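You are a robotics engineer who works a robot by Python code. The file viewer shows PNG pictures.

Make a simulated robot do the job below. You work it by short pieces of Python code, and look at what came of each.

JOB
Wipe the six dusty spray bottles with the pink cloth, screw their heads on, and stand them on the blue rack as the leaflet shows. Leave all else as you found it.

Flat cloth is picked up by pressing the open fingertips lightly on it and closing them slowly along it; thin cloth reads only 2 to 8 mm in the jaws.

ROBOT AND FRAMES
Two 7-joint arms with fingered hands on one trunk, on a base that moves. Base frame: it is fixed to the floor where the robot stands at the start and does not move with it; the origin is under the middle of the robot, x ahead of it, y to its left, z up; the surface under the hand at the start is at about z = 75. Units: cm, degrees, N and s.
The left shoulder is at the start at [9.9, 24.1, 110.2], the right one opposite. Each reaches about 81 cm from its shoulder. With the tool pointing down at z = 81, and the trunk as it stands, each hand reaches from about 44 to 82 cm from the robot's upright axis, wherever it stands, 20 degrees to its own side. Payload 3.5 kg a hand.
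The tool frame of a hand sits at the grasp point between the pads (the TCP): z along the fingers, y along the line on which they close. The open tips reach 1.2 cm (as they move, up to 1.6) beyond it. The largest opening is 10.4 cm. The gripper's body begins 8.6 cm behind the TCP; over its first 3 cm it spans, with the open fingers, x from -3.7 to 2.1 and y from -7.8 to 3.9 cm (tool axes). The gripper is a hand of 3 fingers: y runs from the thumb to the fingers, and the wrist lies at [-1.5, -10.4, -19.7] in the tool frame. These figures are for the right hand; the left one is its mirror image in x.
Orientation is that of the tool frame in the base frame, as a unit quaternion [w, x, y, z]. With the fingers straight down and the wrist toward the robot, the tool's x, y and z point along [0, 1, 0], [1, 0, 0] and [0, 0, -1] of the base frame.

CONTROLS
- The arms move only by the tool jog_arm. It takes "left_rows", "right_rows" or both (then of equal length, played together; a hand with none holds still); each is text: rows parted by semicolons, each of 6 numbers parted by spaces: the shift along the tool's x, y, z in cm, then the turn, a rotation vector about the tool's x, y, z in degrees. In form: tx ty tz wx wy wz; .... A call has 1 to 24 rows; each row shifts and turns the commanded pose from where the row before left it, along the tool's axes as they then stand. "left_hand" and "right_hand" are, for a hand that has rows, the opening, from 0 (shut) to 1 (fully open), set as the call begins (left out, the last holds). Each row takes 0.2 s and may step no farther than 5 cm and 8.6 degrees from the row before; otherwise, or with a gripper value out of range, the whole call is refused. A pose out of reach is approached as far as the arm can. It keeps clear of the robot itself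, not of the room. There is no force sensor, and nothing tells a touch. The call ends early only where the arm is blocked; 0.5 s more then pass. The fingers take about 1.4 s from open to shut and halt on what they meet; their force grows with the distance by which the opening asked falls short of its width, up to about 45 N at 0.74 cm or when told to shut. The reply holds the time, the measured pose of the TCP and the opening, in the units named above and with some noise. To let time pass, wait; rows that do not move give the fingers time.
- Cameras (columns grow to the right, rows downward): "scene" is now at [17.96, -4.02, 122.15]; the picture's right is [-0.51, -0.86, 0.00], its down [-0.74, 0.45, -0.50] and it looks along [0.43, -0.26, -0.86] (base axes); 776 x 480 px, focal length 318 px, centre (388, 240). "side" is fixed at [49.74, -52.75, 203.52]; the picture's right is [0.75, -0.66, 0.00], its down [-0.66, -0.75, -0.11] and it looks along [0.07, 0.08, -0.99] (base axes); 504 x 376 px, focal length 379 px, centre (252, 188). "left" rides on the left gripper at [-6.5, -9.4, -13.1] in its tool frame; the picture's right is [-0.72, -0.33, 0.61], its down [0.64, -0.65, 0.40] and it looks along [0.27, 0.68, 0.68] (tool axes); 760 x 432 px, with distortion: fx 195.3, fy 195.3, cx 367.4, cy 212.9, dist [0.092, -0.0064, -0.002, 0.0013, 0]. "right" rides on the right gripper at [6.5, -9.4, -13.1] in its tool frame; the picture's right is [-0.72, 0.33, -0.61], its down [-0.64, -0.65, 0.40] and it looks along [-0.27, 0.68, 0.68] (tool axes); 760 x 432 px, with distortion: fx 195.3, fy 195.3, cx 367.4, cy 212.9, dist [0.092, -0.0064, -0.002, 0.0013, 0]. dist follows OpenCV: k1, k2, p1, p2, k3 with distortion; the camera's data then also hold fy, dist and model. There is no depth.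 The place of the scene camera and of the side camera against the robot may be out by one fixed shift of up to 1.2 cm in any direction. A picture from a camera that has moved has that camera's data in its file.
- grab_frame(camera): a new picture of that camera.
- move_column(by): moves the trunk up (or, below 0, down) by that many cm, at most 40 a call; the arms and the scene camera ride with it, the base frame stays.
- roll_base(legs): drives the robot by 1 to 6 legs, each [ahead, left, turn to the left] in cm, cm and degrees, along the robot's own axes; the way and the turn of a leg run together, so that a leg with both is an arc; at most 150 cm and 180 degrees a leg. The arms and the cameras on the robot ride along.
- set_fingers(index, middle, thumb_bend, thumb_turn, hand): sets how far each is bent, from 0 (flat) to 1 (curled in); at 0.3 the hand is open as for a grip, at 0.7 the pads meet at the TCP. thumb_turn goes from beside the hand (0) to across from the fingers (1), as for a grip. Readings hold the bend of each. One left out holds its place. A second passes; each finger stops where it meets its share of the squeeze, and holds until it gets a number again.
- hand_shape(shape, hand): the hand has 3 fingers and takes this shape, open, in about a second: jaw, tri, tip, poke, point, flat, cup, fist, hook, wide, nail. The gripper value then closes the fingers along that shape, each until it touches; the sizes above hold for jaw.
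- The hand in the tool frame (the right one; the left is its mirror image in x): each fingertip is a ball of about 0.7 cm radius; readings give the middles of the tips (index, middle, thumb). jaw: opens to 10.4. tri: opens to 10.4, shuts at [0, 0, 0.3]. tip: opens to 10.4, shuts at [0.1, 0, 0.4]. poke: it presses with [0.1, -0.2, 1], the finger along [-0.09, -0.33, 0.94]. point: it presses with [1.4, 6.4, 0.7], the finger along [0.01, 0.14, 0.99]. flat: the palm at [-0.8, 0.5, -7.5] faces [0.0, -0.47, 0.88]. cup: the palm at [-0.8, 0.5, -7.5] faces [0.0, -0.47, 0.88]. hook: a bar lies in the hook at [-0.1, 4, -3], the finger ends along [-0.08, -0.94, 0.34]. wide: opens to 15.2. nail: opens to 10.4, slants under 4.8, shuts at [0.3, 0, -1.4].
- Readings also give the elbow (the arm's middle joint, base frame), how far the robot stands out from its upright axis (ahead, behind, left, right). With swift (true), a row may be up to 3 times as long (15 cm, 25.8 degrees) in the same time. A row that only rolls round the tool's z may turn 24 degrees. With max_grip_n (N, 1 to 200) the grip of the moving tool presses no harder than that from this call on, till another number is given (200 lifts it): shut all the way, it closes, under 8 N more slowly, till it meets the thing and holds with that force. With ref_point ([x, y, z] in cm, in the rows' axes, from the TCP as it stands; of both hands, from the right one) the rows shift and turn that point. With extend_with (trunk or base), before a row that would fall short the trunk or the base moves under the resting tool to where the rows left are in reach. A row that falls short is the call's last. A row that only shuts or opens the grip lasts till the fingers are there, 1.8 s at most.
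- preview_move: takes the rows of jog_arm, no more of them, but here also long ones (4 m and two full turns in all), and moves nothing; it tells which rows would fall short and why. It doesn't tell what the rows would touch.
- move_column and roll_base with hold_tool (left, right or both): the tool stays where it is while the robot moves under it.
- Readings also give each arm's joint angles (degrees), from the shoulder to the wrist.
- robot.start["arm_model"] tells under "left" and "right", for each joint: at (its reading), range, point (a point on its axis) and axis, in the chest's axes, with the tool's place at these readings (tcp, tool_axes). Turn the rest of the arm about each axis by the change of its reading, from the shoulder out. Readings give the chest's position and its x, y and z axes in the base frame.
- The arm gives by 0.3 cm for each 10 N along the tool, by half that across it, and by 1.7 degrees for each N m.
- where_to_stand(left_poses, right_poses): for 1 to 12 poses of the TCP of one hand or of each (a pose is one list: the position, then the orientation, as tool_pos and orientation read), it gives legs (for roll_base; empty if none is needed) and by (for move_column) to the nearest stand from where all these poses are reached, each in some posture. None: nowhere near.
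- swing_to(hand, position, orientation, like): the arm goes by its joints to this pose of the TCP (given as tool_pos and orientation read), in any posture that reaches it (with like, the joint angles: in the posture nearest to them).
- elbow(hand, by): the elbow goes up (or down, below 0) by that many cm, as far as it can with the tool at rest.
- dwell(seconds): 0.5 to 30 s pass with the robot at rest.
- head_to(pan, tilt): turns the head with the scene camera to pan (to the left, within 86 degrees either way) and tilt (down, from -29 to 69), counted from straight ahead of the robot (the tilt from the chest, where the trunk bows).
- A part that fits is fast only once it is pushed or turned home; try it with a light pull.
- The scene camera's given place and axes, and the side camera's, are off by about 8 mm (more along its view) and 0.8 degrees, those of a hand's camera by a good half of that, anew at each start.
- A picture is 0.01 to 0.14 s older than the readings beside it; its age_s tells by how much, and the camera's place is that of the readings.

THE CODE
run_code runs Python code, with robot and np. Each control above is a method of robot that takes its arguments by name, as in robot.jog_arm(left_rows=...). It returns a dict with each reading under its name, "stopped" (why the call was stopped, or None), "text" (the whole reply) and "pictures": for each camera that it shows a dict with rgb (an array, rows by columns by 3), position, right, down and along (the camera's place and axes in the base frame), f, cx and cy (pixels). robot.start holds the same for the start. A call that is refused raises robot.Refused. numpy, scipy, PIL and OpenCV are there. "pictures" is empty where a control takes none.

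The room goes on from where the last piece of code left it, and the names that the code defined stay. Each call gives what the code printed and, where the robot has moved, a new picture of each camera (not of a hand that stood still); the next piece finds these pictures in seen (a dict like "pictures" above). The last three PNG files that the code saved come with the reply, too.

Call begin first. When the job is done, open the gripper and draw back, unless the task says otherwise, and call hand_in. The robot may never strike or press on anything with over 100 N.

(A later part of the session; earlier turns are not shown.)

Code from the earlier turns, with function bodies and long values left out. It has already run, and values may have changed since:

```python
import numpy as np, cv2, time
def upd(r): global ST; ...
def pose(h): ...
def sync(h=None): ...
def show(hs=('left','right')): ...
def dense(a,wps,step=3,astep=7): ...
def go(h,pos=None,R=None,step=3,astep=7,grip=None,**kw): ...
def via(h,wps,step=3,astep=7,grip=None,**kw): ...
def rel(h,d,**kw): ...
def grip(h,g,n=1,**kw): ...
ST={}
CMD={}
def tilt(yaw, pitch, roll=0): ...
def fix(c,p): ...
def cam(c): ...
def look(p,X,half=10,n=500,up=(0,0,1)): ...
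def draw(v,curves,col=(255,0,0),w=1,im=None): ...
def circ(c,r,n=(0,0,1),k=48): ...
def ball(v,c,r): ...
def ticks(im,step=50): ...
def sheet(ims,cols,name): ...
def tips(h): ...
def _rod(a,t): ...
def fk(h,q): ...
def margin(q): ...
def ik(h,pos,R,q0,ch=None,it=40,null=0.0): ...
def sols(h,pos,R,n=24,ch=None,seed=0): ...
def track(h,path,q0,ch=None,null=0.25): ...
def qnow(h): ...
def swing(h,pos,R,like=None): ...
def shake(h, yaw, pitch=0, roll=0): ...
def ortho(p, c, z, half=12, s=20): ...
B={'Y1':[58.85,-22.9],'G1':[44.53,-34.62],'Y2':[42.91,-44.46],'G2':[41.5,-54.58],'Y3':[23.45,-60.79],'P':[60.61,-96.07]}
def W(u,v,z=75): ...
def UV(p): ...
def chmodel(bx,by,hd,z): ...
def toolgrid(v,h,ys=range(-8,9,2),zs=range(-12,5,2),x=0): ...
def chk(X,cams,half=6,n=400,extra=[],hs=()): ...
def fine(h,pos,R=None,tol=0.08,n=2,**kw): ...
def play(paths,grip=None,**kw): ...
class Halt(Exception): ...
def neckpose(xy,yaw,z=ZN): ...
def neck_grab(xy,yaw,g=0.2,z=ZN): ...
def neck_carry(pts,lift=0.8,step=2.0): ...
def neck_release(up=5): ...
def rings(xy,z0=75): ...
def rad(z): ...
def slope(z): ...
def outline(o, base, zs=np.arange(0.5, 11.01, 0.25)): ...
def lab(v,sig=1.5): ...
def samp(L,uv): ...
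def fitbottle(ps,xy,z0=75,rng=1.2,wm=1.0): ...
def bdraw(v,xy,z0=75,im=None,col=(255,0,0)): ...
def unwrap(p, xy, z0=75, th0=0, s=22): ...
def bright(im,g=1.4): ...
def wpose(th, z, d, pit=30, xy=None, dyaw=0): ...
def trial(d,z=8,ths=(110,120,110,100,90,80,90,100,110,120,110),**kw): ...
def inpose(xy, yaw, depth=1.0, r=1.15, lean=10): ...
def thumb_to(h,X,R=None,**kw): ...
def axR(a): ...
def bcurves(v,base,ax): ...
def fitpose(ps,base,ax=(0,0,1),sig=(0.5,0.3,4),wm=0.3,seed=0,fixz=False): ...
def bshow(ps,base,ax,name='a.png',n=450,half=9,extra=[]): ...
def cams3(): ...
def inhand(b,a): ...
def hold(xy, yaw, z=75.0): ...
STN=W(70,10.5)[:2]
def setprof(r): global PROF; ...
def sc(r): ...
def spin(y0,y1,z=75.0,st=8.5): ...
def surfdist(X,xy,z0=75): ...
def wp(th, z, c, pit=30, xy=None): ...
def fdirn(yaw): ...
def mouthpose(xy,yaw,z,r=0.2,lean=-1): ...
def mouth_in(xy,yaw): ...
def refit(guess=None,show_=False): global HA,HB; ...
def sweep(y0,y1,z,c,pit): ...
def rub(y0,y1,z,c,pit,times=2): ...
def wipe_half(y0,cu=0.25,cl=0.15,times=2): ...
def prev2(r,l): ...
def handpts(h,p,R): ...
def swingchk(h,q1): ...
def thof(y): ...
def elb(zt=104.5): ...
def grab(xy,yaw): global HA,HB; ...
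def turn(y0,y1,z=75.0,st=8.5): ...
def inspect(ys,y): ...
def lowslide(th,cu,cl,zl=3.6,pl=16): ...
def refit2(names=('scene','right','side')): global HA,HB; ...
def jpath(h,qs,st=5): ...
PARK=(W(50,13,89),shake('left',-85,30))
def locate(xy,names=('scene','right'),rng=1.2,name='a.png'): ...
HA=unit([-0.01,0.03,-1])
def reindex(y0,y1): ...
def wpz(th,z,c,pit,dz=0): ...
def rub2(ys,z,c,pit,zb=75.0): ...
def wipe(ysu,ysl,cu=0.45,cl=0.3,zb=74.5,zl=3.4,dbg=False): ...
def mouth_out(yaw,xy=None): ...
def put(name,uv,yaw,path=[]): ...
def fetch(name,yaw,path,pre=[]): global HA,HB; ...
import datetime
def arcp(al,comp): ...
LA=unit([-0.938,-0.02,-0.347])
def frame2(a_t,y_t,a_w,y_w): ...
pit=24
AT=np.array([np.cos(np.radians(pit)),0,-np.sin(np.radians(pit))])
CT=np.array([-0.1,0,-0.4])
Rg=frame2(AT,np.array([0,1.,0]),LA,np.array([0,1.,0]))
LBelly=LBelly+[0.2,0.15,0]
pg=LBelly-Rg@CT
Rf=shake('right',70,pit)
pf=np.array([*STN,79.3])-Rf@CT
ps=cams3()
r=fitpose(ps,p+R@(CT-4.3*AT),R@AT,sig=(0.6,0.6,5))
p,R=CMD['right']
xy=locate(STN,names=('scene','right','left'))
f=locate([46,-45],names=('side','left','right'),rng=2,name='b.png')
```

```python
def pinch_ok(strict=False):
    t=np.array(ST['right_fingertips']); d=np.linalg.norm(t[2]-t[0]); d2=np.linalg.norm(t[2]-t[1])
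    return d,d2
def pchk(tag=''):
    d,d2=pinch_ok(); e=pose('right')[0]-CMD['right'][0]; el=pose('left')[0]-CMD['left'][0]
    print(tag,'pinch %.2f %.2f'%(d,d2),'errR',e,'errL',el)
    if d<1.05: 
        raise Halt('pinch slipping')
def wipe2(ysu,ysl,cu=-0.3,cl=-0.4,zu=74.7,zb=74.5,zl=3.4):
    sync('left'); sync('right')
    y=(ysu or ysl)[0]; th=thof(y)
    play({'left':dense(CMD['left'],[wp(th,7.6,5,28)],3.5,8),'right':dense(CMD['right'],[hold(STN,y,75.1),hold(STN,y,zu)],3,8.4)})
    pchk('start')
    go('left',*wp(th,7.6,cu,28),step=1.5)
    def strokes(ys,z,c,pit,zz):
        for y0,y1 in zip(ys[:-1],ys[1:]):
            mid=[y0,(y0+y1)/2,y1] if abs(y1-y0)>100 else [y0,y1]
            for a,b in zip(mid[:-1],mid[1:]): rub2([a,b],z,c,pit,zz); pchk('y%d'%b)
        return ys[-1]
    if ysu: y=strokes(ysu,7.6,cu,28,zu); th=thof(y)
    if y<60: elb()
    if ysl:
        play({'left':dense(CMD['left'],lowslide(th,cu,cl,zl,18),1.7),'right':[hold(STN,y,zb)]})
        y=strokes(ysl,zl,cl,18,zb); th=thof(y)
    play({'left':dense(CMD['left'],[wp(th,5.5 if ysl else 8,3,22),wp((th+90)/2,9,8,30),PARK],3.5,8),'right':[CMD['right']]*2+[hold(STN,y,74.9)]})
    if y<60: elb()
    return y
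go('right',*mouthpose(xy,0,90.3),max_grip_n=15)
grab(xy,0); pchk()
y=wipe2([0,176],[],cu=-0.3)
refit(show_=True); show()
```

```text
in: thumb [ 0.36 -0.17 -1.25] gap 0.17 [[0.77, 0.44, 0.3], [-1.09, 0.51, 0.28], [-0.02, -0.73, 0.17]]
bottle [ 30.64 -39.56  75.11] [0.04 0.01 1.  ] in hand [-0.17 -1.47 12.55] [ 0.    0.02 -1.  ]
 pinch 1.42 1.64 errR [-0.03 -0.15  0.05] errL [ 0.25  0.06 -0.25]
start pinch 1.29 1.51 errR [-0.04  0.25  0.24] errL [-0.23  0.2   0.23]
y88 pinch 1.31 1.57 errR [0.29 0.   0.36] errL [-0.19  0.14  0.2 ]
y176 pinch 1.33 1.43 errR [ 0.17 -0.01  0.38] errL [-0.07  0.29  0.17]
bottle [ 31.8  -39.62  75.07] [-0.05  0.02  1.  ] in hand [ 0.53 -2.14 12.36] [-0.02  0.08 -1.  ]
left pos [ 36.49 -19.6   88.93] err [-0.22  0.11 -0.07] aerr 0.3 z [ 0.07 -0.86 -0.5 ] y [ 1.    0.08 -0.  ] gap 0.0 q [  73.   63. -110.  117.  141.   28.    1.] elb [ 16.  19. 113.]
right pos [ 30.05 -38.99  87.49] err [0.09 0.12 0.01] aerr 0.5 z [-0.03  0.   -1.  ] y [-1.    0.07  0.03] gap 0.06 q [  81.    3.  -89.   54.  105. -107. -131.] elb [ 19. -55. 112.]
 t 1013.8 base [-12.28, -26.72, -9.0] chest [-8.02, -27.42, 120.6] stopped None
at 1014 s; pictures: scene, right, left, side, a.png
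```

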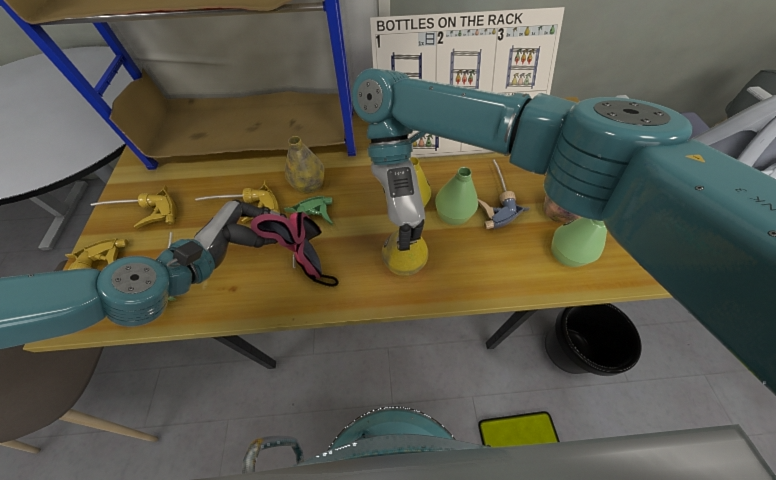

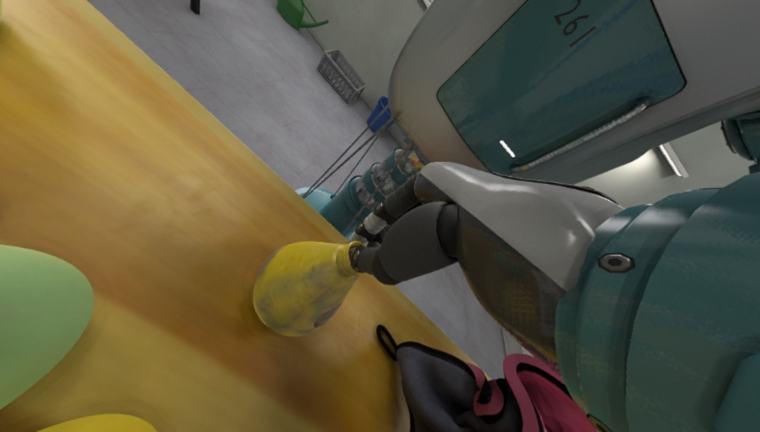

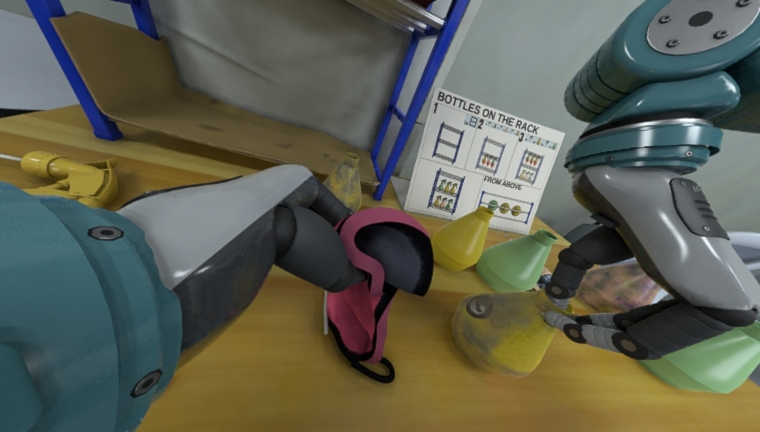

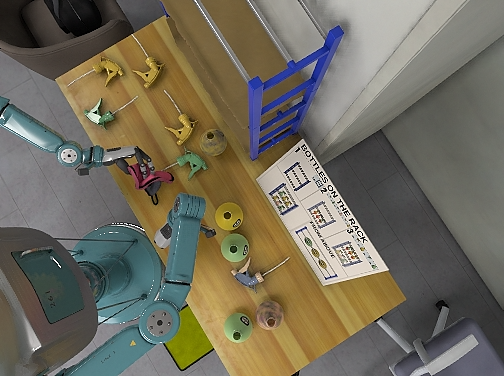

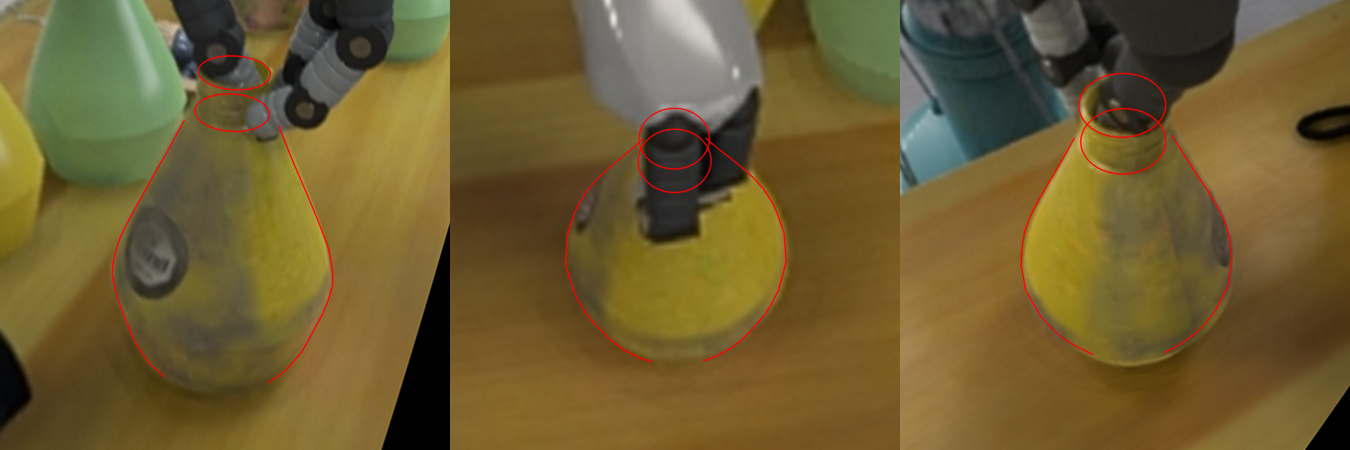

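```python
def stroke(band,ys,c=None):
    if np.hypot(HA[0],HA[1])>0.16: raise Halt('tilt in hand too large')
    if band=='u': y=wipe2(ys,[],cu=-0.3 if c is None else c,zu=74.8)
    else: y=wipe2([],ys,cu=0.0,cl=-0.4 if c is None else c,zu=74.8,zb=74.65)
    b,a=refit()[:2] if False else (None,None)
    refit()
    p,R=pose('right'); a=R@HA
    if np.hypot(a[0],a[1])>0.11: raise Halt('bottle leaning')
    return y
stroke('l',[176,0]); stroke('l',[0,176]); y=stroke('u',[176,100,176])
y=inspect([176],y); show()
```

```text
start pinch 1.38 1.36 errR [ 0.07 -0.06  0.22] errL [-0.08 -0.08  0.33]
y88 pinch 1.11 1.53 errR [ 0.11 -0.1   0.23] errL [0.15 0.19 0.25]
y0 pinch 1.24 1.51 errR [-0.08 -0.17  0.16] errL [0.17 0.05 0.38]
bottle [ 31.05 -39.21  74.92] [-0.    0.03  1.  ] in hand [ 0.73 -2.33 12.3 ] [ 0.    0.09 -1.  ]
start pinch 1.26 1.57 errR [0.12 0.19 0.17] errL [0.07 0.16 0.14]
y88 pinch 1.41 1.43 errR [ 0.1  -0.03  0.31] errL [ 0.25  0.08 -0.13]
y176 pinch 1.32 1.37 errR [0.29 0.16 0.53] errL [ 0.17  0.32 -0.05]
bottle [ 31.19 -38.79  75.18] [0.03 0.01 1.  ] in hand [ 0.5  -2.32 12.05] [-0.01  0.06 -1.  ]
start pinch 1.32 1.60 errR [0.1  0.07 0.41] errL [ 0.17 -0.05  0.08]
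y100 pinch 1.10 1.57 errR [ 0.02 -0.17  0.66] errL [ 0.25  0.59 -0.  ]
y176 pinch 1.14 1.82 errR [ 0.12 -0.15  0.42] errL [ 0.32  0.09 -0.19]
bottle [ 31.04 -39.98  75.  ] [-0.01  0.05  1.  ] in hand [ 1.28 -2.15 12.24] [-0.06  0.07 -1.  ]
left pos [ 36.33 -19.63  89.06] err [-0.38  0.08  0.06] aerr 0.2 z [ 0.08 -0.86 -0.5 ] y [1.   0.09 0.  ] gap 0.0 q [  77.   62. -114.  117.  140.   29.    4.] elb [ 16.  19. 113.]
right pos [ 29.69 -38.73  87.36] err [ 0.15 -0.11  0.29] aerr 0.2 z [-0.06  0.01 -1.  ] y [-1.    0.07  0.06] gap 0.0 q [  81.    2.  -90.   52.  107. -108. -132.] elb [ 19. -54. 112.]
 t 1051.5 base [-12.28, -26.71, -9.0] chest [-8.12, -27.41, 120.57] stopped None
at 1053 s; pictures: scene, right, side, a.png
```

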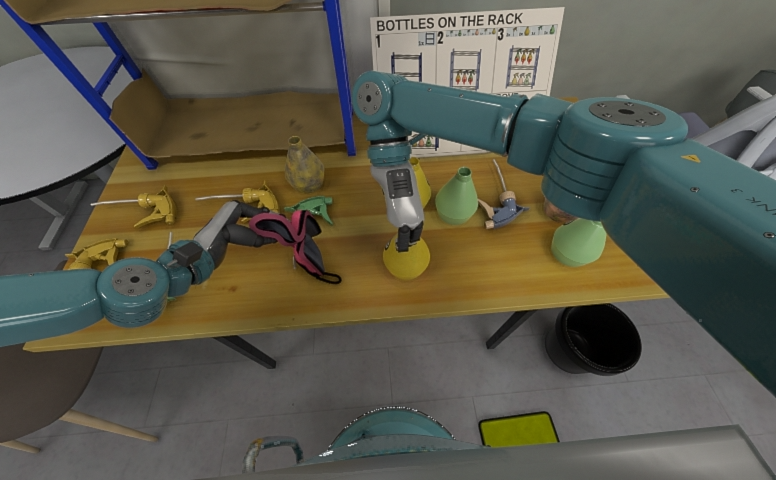

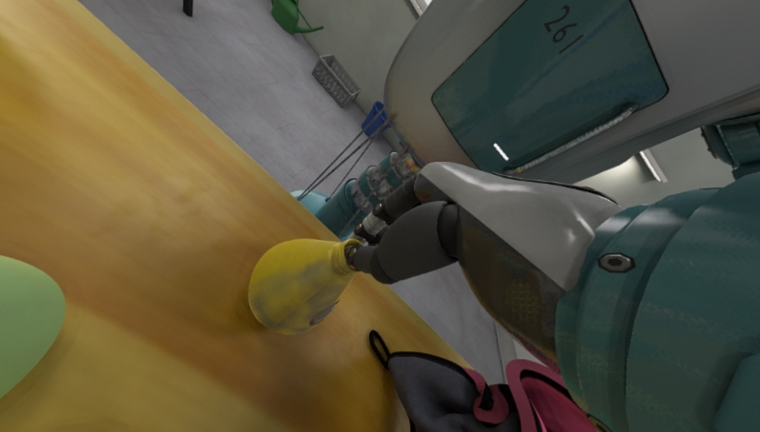

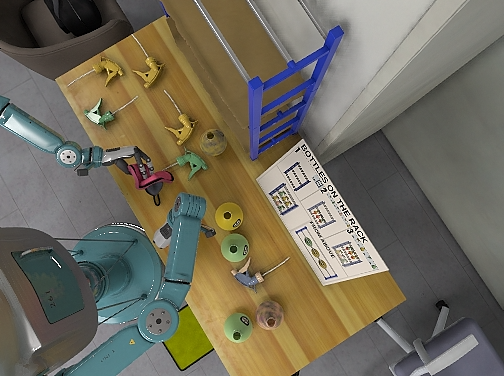

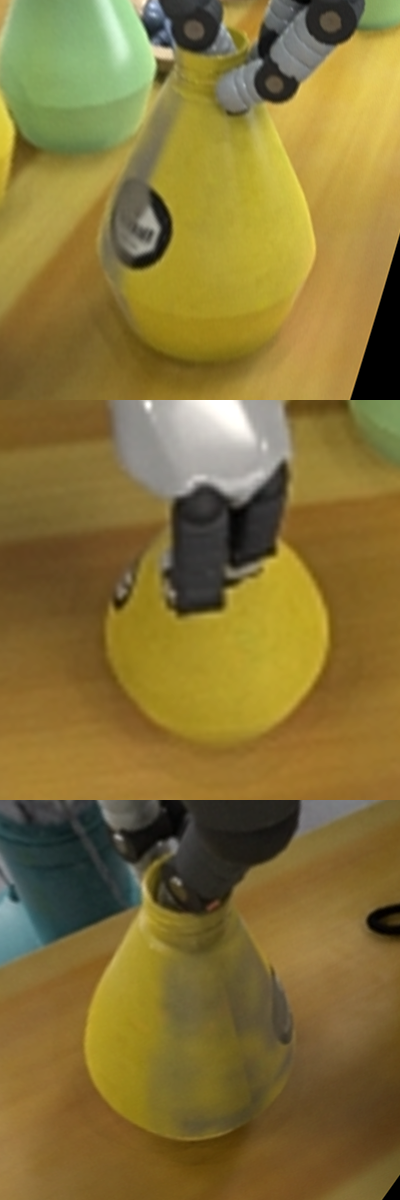

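```python
reindex(176,10)
stroke('u',[20,160]); stroke('l',[160,20]); stroke('l',[20,160]); y=stroke('u',[160,20])
y=inspect([20,90,170],y); show()
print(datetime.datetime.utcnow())
```

```text
elbow 109.08 -> 105.11 [ 62.  31. -72. 119.  31. -84.  60.]
reindex [ 29.92 -39.55] [ 29.81 -39.84]
in: thumb [ 0.04  0.05 -1.17] gap 0.35 [[0.62, 0.28, 0.22], [-1.12, 0.31, 0.32], [0.01, -0.87, 0.18]]
bottle [ 29.04 -39.58  74.98] [ 0.04 -0.01  1.  ] in hand [ 0.24 -1.79 12.38] [-0.02  0.03 -1.  ]
start pinch 1.29 1.42 errR [0.03 0.03 0.3 ] errL [0.11 0.17 0.03]
y90 pinch 1.22 1.54 errR [ 0.14 -0.15  0.3 ] errL [ 0.15  0.15 -0.34]
y160 pinch 1.16 1.25 errR [ 0.32 -0.14  0.36] errL [ 0.38  0.1  -0.22]
bottle [ 32.73 -40.56  75.44] [-0.11  0.09  0.99] in hand [ 1.01 -3.43 12.07] [-0.06  0.16 -0.99]
Traceback (most recent call last):
  File "code114", line 2, in <module>
    stroke('u',[20,160]); stroke('l',[160,20]); stroke('l',[20,160]); y=stroke('u',[160,20])
    ~~~~~~^^^^^^^^^^^^^^
  File "code113", line 8, in stroke
    if np.hypot(a[0],a[1])>0.11: raise Halt('bottle leaning')
                                 ^^^^^^^^^^^^^^^^^^^^^^^^^^^^
Halt: bottle leaning
at 1075 s; pictures: scene, right, left, side
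```

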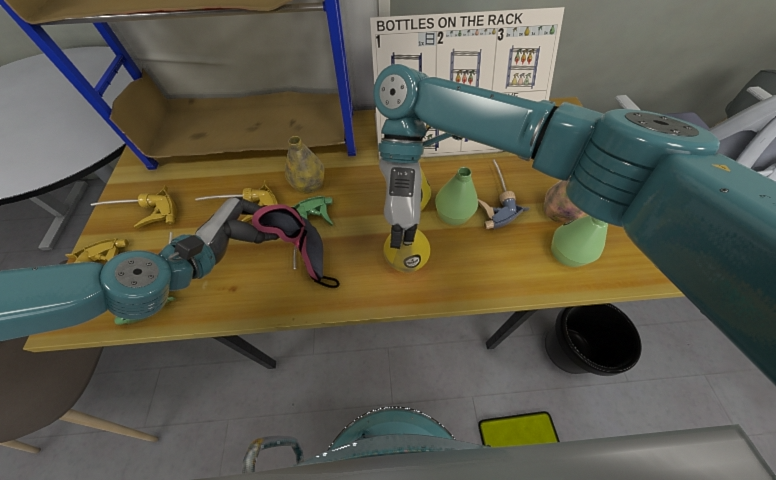

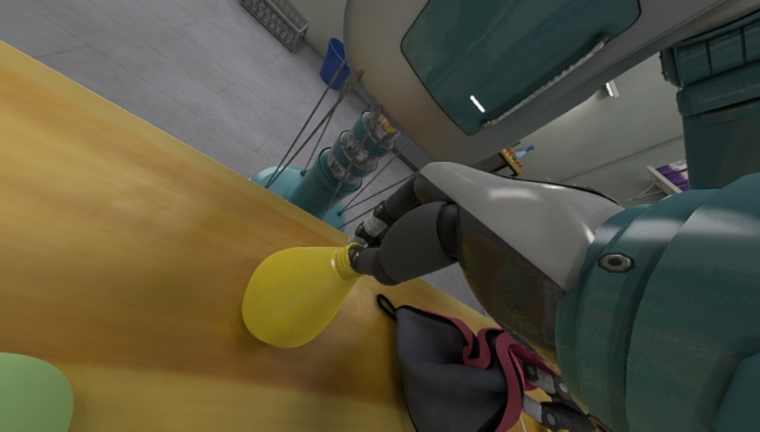

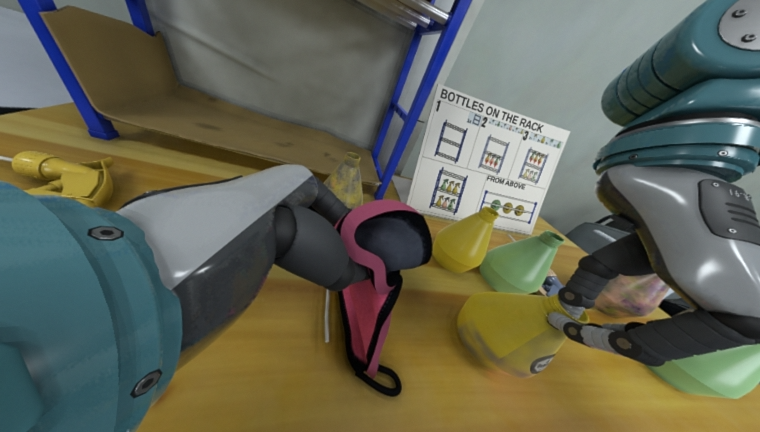

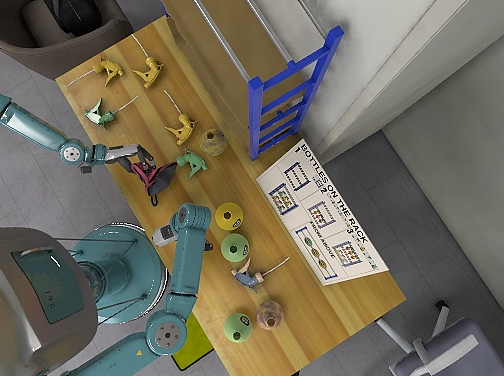

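```python
sync('right')
via('right',[hold(STN,160,75.3),hold(STN,160,75.0)],step=0.8,astep=3)
refit()
reindex(160,160)
y=inspect([160,110,60],160); show()
```

```text
bottle [ 30.51 -38.51  75.03] [ 0.05 -0.01  1.  ] in hand [ 0.72 -2.95 12.07] [-0.07  0.11 -0.99]
reindex [ 30.64 -38.53] [ 30.68 -38.49]
in: thumb [-0.24  0.11 -1.25] gap 0.09 [[0.77, 0.18, 0.32], [-1.05, 0.68, 0.29], [0.07, -0.82, 0.15]]
bottle [ 30.65 -38.29  75.16] [-0.  0.  1.] in hand [-0.13 -1.15 12.27] [-0.   -0.01 -1.  ]
left pos [ 37.22 -19.65  88.73] err [ 0.51  0.06 -0.27] aerr 0.5 z [ 0.07 -0.86 -0.5 ] y [ 1.    0.08 -0.01] gap 0.0 q [  75.   62. -112.  115.  140.   26.    4.] elb [ 16.  19. 113.]
right pos [ 31.4  -37.77  87.34] err [-0.21  0.15  0.03] aerr 0.6 z [-0. -0. -1.] y [ 0.49  0.87 -0.  ] gap 0.0 q [ 71.  36. -82. 105.  68. -51.  -1.] elb [ 11. -70. 109.]
 t 1088.1 base [-12.28, -26.71, -9.0] chest [-8.08, -27.51, 120.48] stopped None
at 1088 s; pictures: scene, right, side, a.png
```

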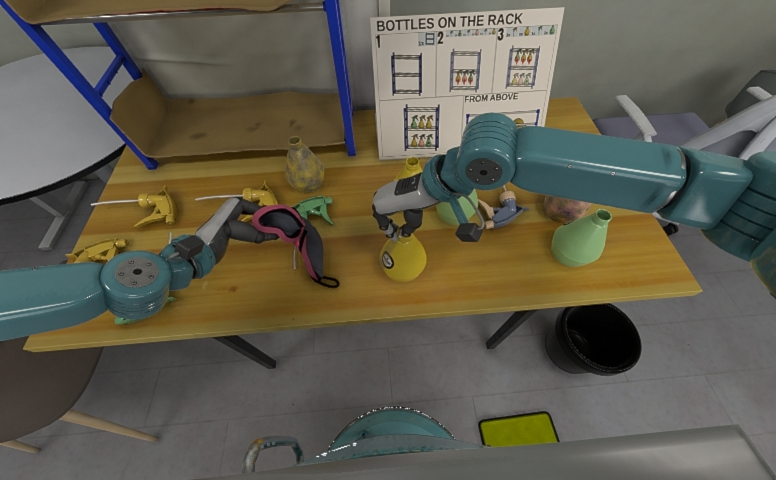

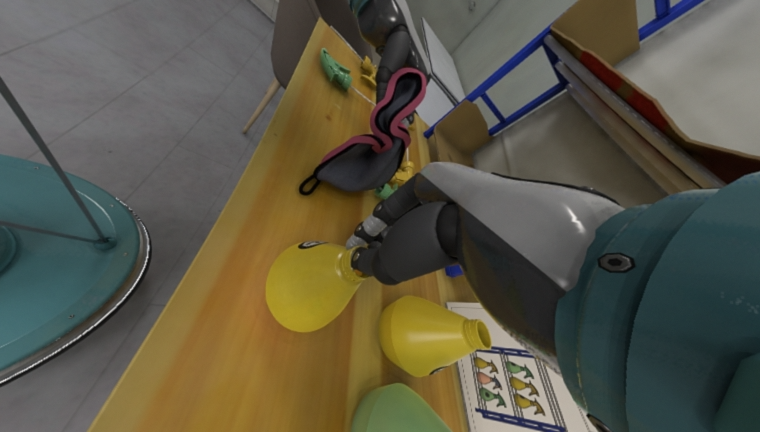

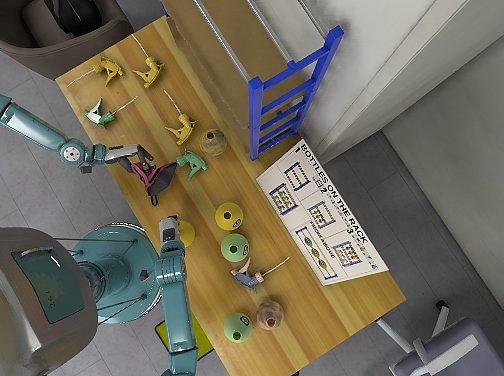

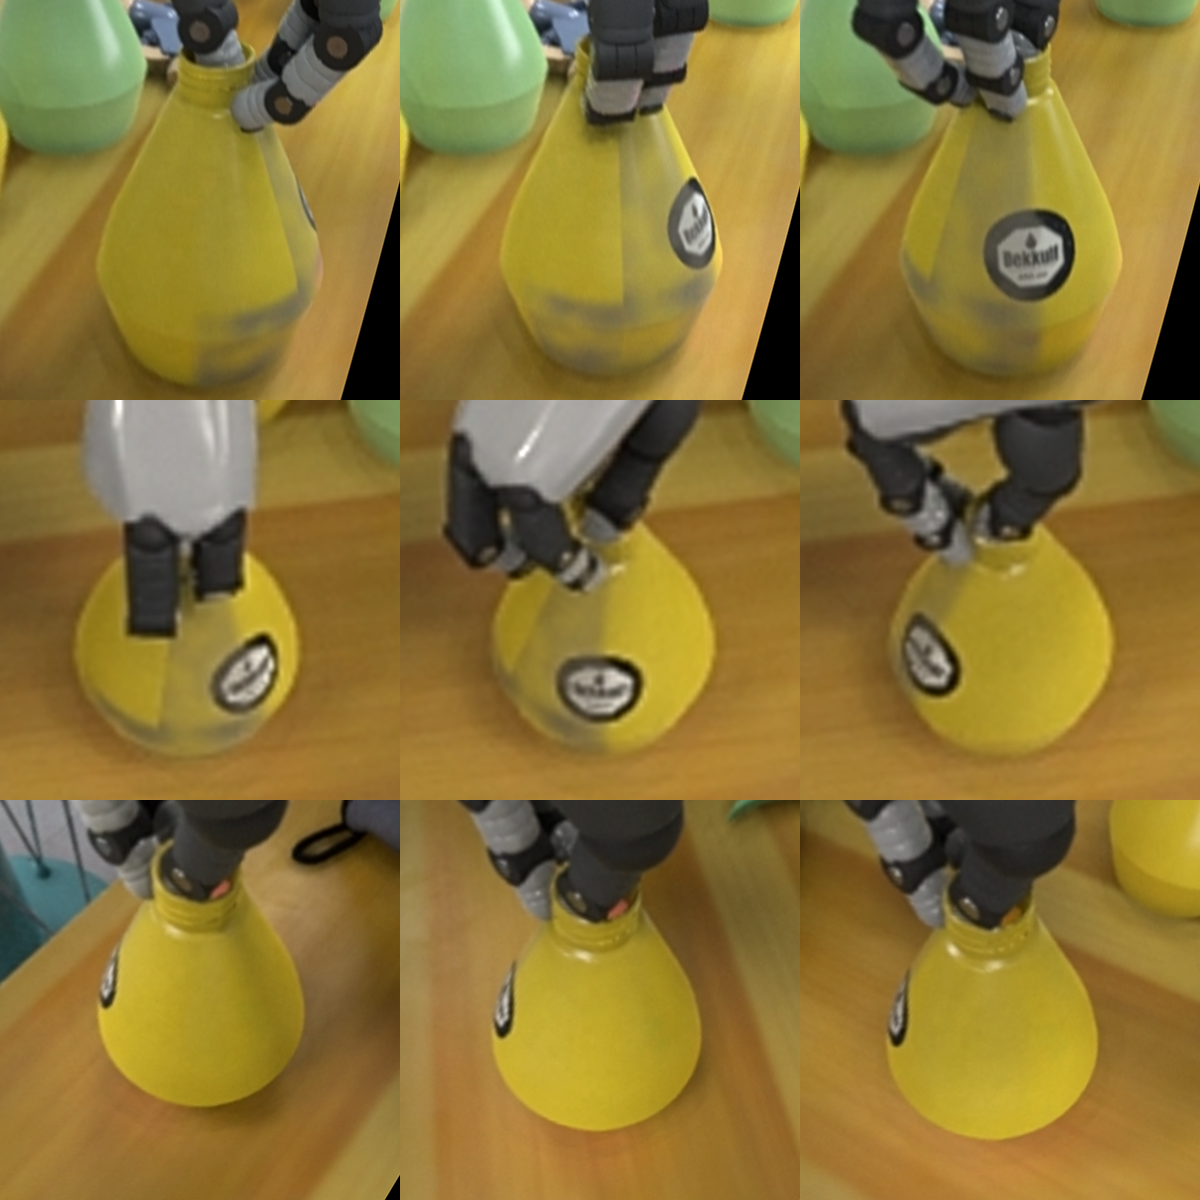

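```python
reindex(60,15)
stroke('u',[0,60,0],0.0); stroke('l',[0,110],-0.25); y=stroke('l',[110,0],-0.25)
y=inspect([0,50,100],y); show()
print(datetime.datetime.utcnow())
```

```text
elbow 107.64 -> 104.83 [ 61.  28. -69. 114.  34. -81.  52.]
reindex [ 32.08 -38.59] [ 32.36 -39.54]
Traceback (most recent call last):
  File "code116", line 1, in <module>
    reindex(60,15)
    ~~~~~~~^^^^^^^
  File "code80", line 10, in reindex
    sheet([bdraw(look(p,[*x2,82],9,400),x2) for p in ps],3,'a.png'); raise Halt('bottle position unsure')
                                                                     ^^^^^^^^^^^^^^^^^^^^^^^^^^^^^^^^^^^^
Halt: bottle position unsure
at 1094 s; pictures: scene, right, side, a.png
```

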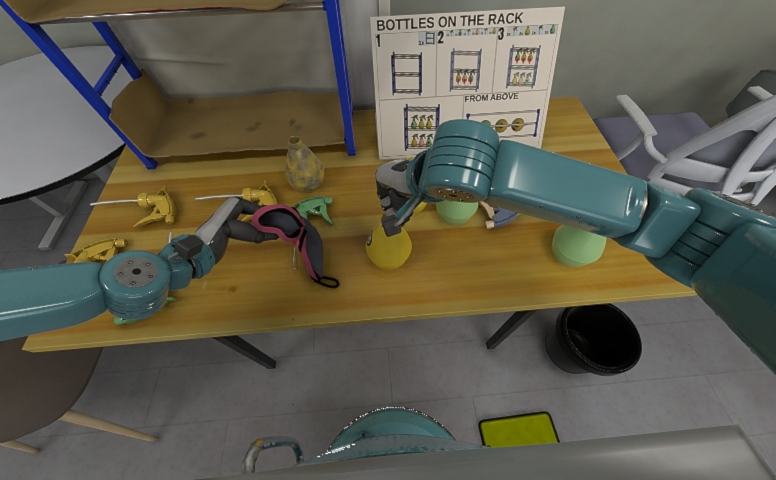

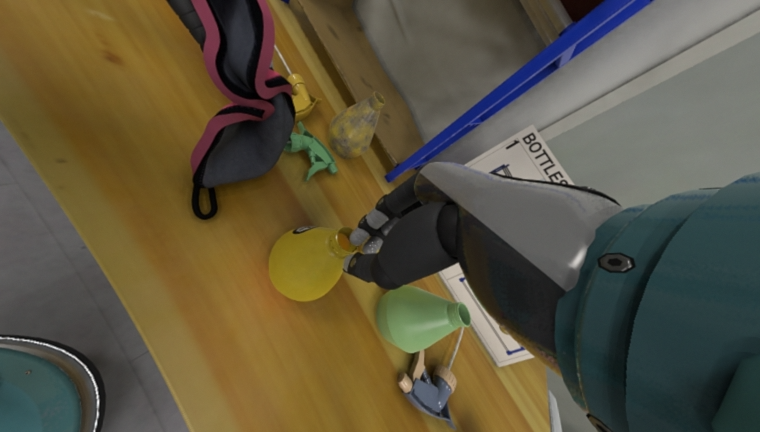

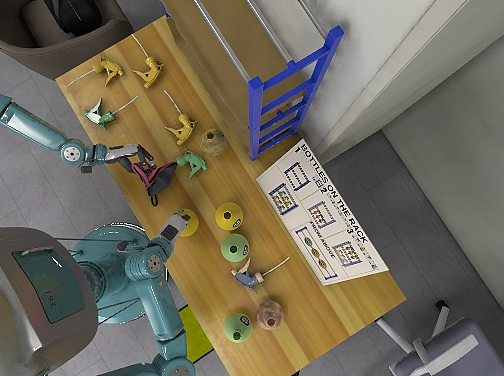

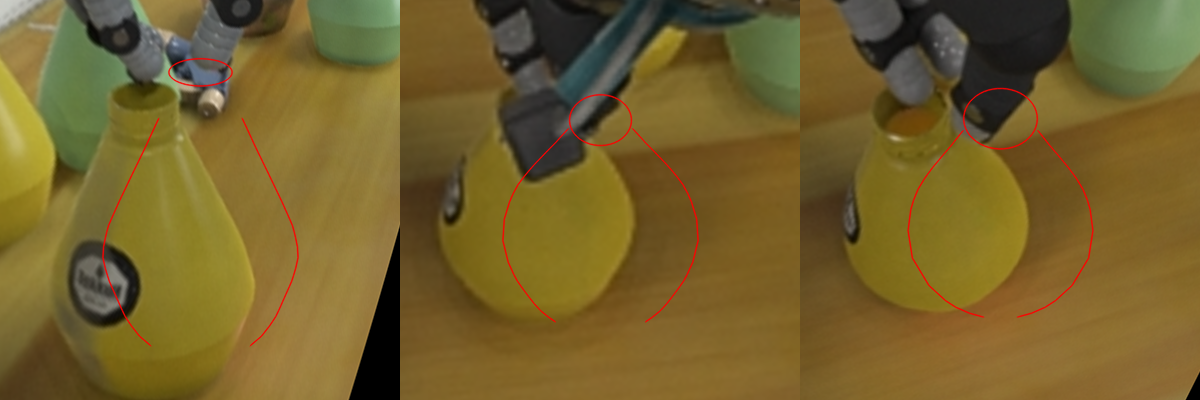

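```python
rel('right',[0,0,1.5])
xy=locate([33.8,-36.5],names=('scene','right','left'),rng=2.0)
upd(robot.dwell(seconds=0.5))
xy=locate(xy,names=('scene','right','left'),rng=1.0)
```

```text
located [ 34.08 -36.94] [67.43 13.07] moved [ 0.28 -0.44] views [array([-0.34, -0.01]), array([ 0.05, -0.01]), array([-0.01, -0.01])]
located [ 34.07 -36.92] [67.41 13.06] moved [-0.01  0.02] views [array([-0.31, -0.04]), array([0.05, 0.02]), array([-0.01, -0.04])]
at 1096 s; pictures: scene, right, side, a.png
```

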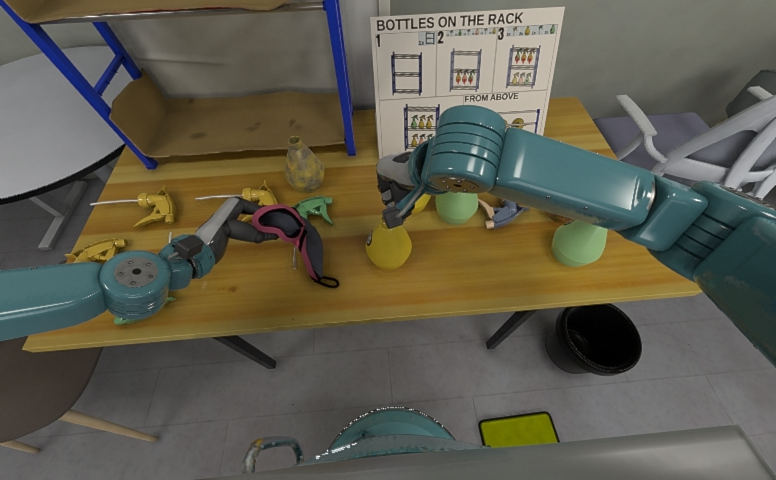

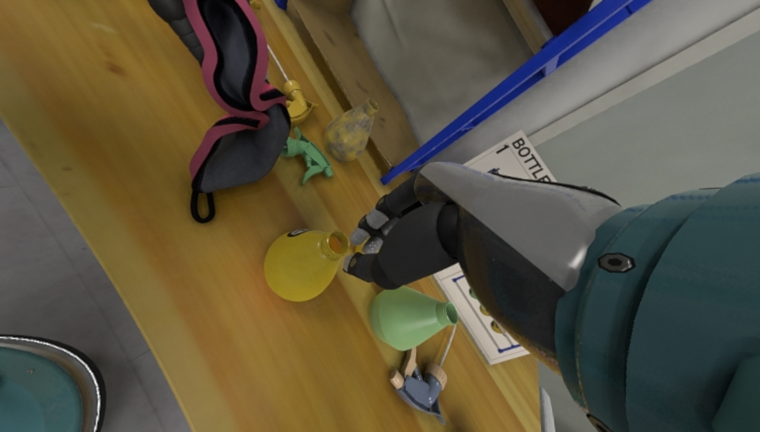

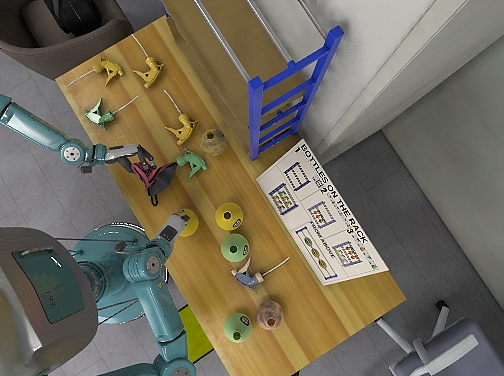

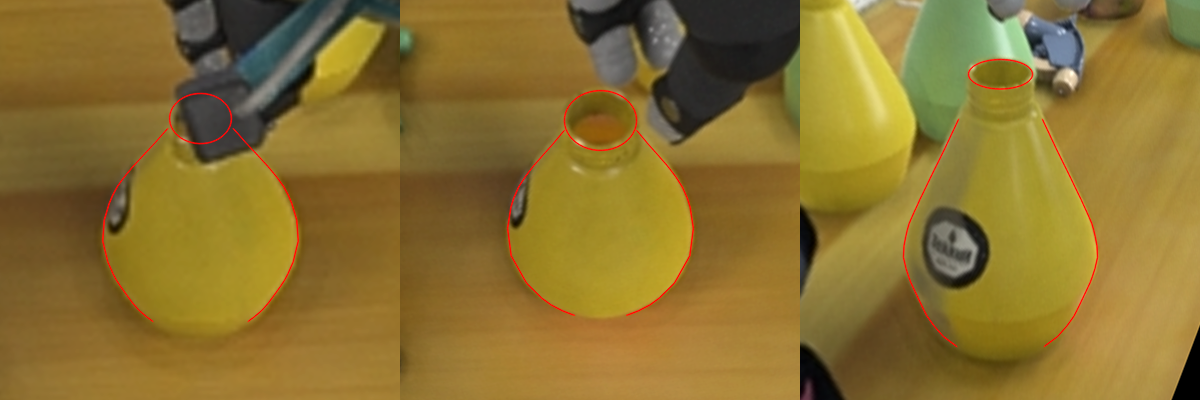

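```python
sync('right')
via('right',[mouthpose(xy,0,91.5),mouthpose(xy,0,90.2)]); elb()
grab(xy,0)
via('right',[hold(xy,0,75.4),hold(STN,0,75.4),hold(STN,0,75.05)],step=1.5); refit()
stroke('u',[10,75,10],0.0); stroke('l',[10,120],-0.25); y=stroke('l',[120,10],-0.25)
y=inspect([10,55,105],y); show()
```

```text
in: thumb [ 0.17 -0.06 -0.92] gap 0.0 [[0.5, 0.53, 0.43], [-1.19, 0.51, 0.28], [-0.06, -0.61, 0.23]]
bottle [ 33.37 -37.04  75.29] [ 0.05 -0.    1.  ] in hand [ 0.14 -1.88 12.45] [-0.01  0.04 -1.  ]
bottle [ 30.85 -39.    75.24] [ 0.02 -0.02  1.  ] in hand [ 0.33 -2.   12.39] [-0.03  0.05 -1.  ]
start pinch 1.29 1.60 errR [ 0.25 -0.06  0.13] errL [-0.03  0.02  0.32]
y75 pinch 1.24 1.51 errR [0.52 0.04 0.45] errL [-0.13  0.   -0.07]
y10 pinch 1.26 1.35 errR [0.18 0.15 0.29] errL [-0.2   0.16 -0.05]
bottle [ 31.11 -39.53  75.15] [0.03 0.05 1.  ] in hand [-0.3  -2.39 12.31] [ 0.01  0.1  -1.  ]
start pinch 1.27 1.36 errR [-0.07 -0.12  0.22] errL [-0.05  0.14 -0.4 ]
y65 pinch 1.18 1.58 errR [ 0.1  -0.29  0.31] errL [ 0.13  0.16 -0.1 ]
y120 pinch 1.13 1.44 errR [0.1  0.1  0.29] errL [ 0.28  0.14 -0.07]
bottle [ 31.26 -38.79  75.19] [ 0.03 -0.01  1.  ] in hand [-0.39 -2.21 12.04] [-0.01  0.07 -1.  ]
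start pinch 1.21 1.42 errR [ 0.12 -0.09  0.29] errL [-0.22 -0.04  0.26]
y65 pinch 1.13 1.39 errR [ 0.05 -0.09  0.54] errL [-0.06 -0.09  0.08]
y10 pinch 1.18 1.41 errR [ 0.07 -0.04  0.43] errL [-0.21 -0.08  0.2 ]
bottle [ 31.38 -39.22  74.84] [-0.01  0.01  1.  ] in hand [-0.45 -2.09 12.3 ] [ 0.    0.07 -1.  ]
left pos [ 36.76 -20.2   89.26] err [ 0.05 -0.49  0.26] aerr 0.2 z [ 0.07 -0.86 -0.5 ] y [1.   0.09 0.  ] gap 0.0 q [  70.   62. -106.  117.  145.   27.   -4.] elb [ 16.  19. 112.]
right pos [ 30.66 -38.13  87.5 ] err [ 0.22 -0.14  0.04] aerr 0.1 z [-0.02  0.07 -1.  ] y [-0.26  0.96  0.07] gap 0.0 q [ 76.  28. -84.  84. 110. -65. -69.] elb [ 14. -67. 110.]
 t 1136.6 base [-12.28, -26.71, -9.0] chest [-8.0, -27.38, 120.58] stopped None
at 1137 s; pictures: scene, right, left, side, a.png
```

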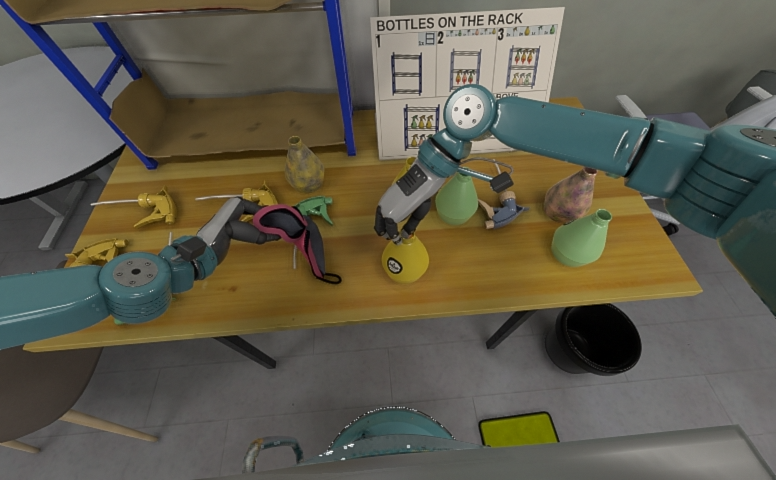

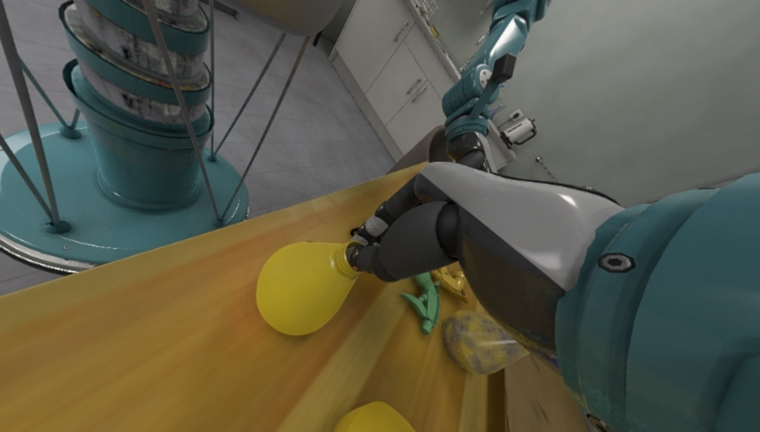

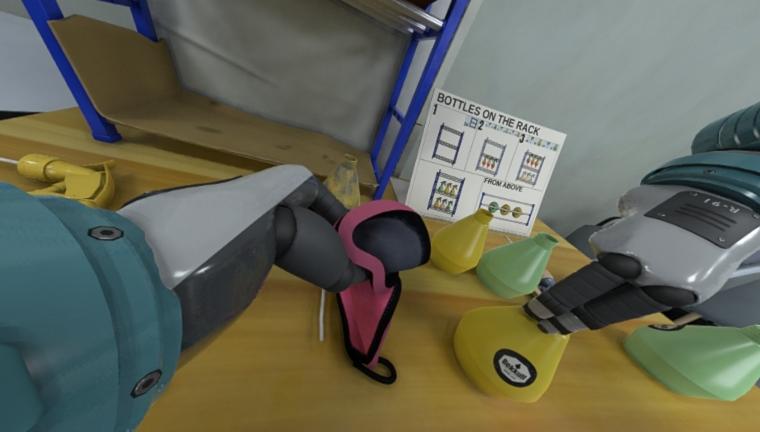

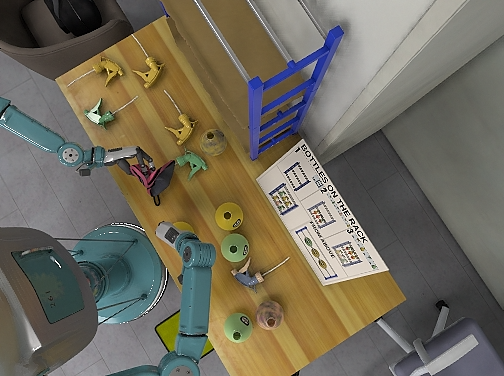

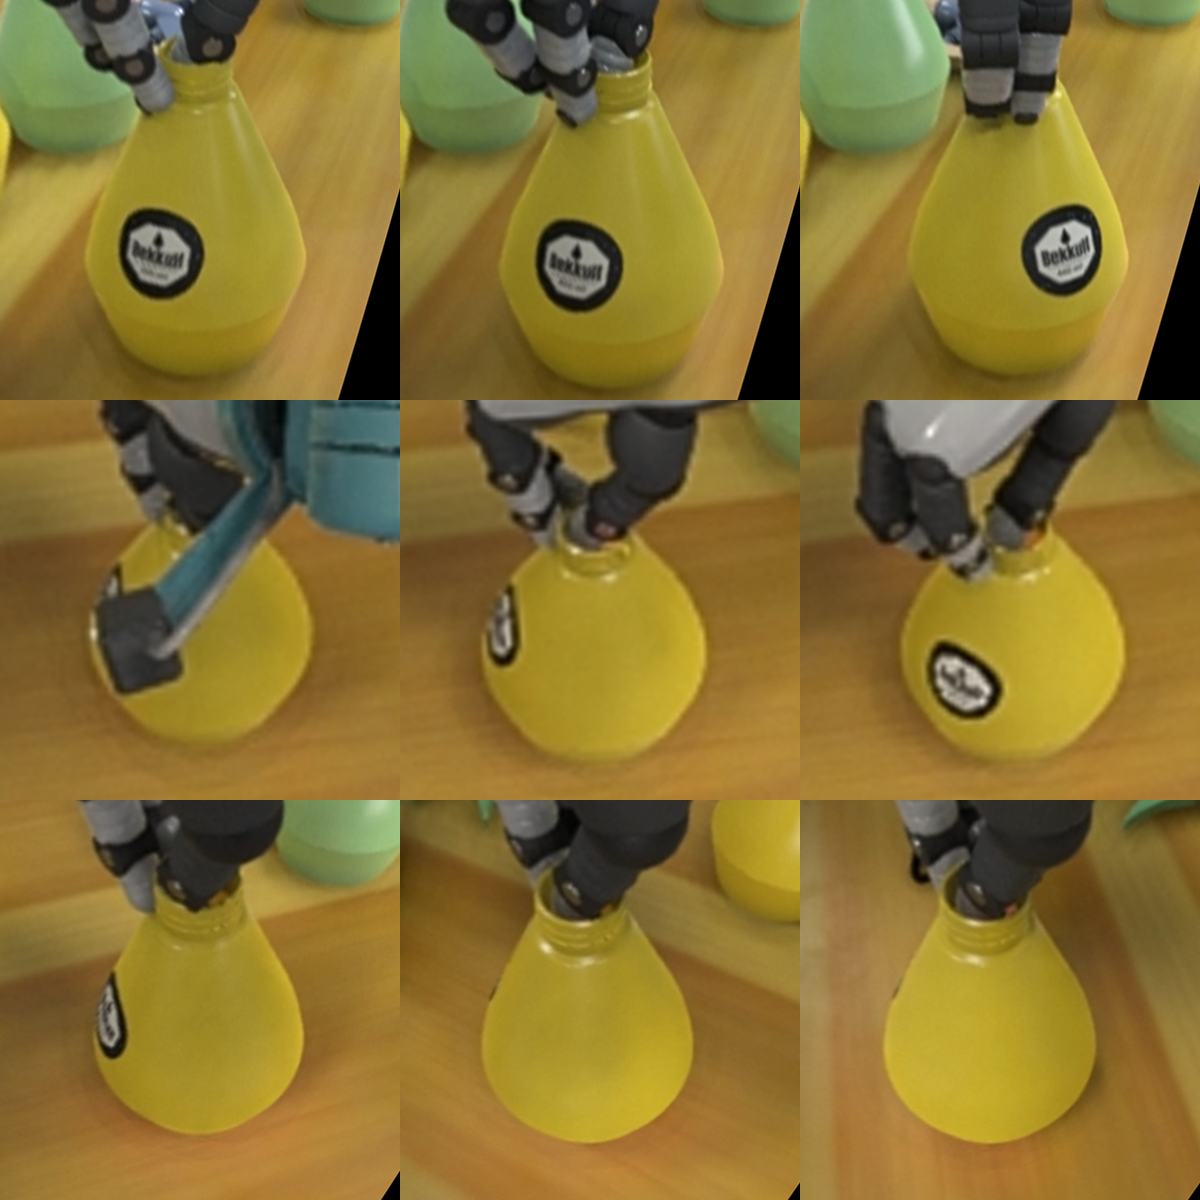

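```python
def contrast(im,k=3.0):
    a=im.astype(float); h,w,_=a.shape; m=np.median(a[int(h*.4):int(h*.7),int(w*.35):int(w*.65)].reshape(-1,3),0)
    s=a/np.maximum(a.sum(2,keepdims=True),1); sm=m/m.sum()
    s=cv2.GaussianBlur(s,(0,0),2)
    return np.clip(128+(s-sm)*k*600,0,255).astype(np.uint8)
import cv2
def inspect2(ys,y,z=75.35):
    ims=[]
    for y1 in ys:
        if y1!=y: play({'right':turn(y,y1,z)}); y=y1
        ims.append([look(cam(c),[*STN,81.5],7,330)['rgb'] for c in ('left','right')])
    sheet([bright(i[0],1.25) for i in ims]+[contrast(i[0]) for i in ims]+[bright(i[1],1.25) for i in ims]+[contrast(i[1]) for i in ims],len(ys),'a.png'); return y
y=inspect2([105,176,60,-5],105)
```

```text
at 1144 s; pictures: scene, right, side, a.png
```

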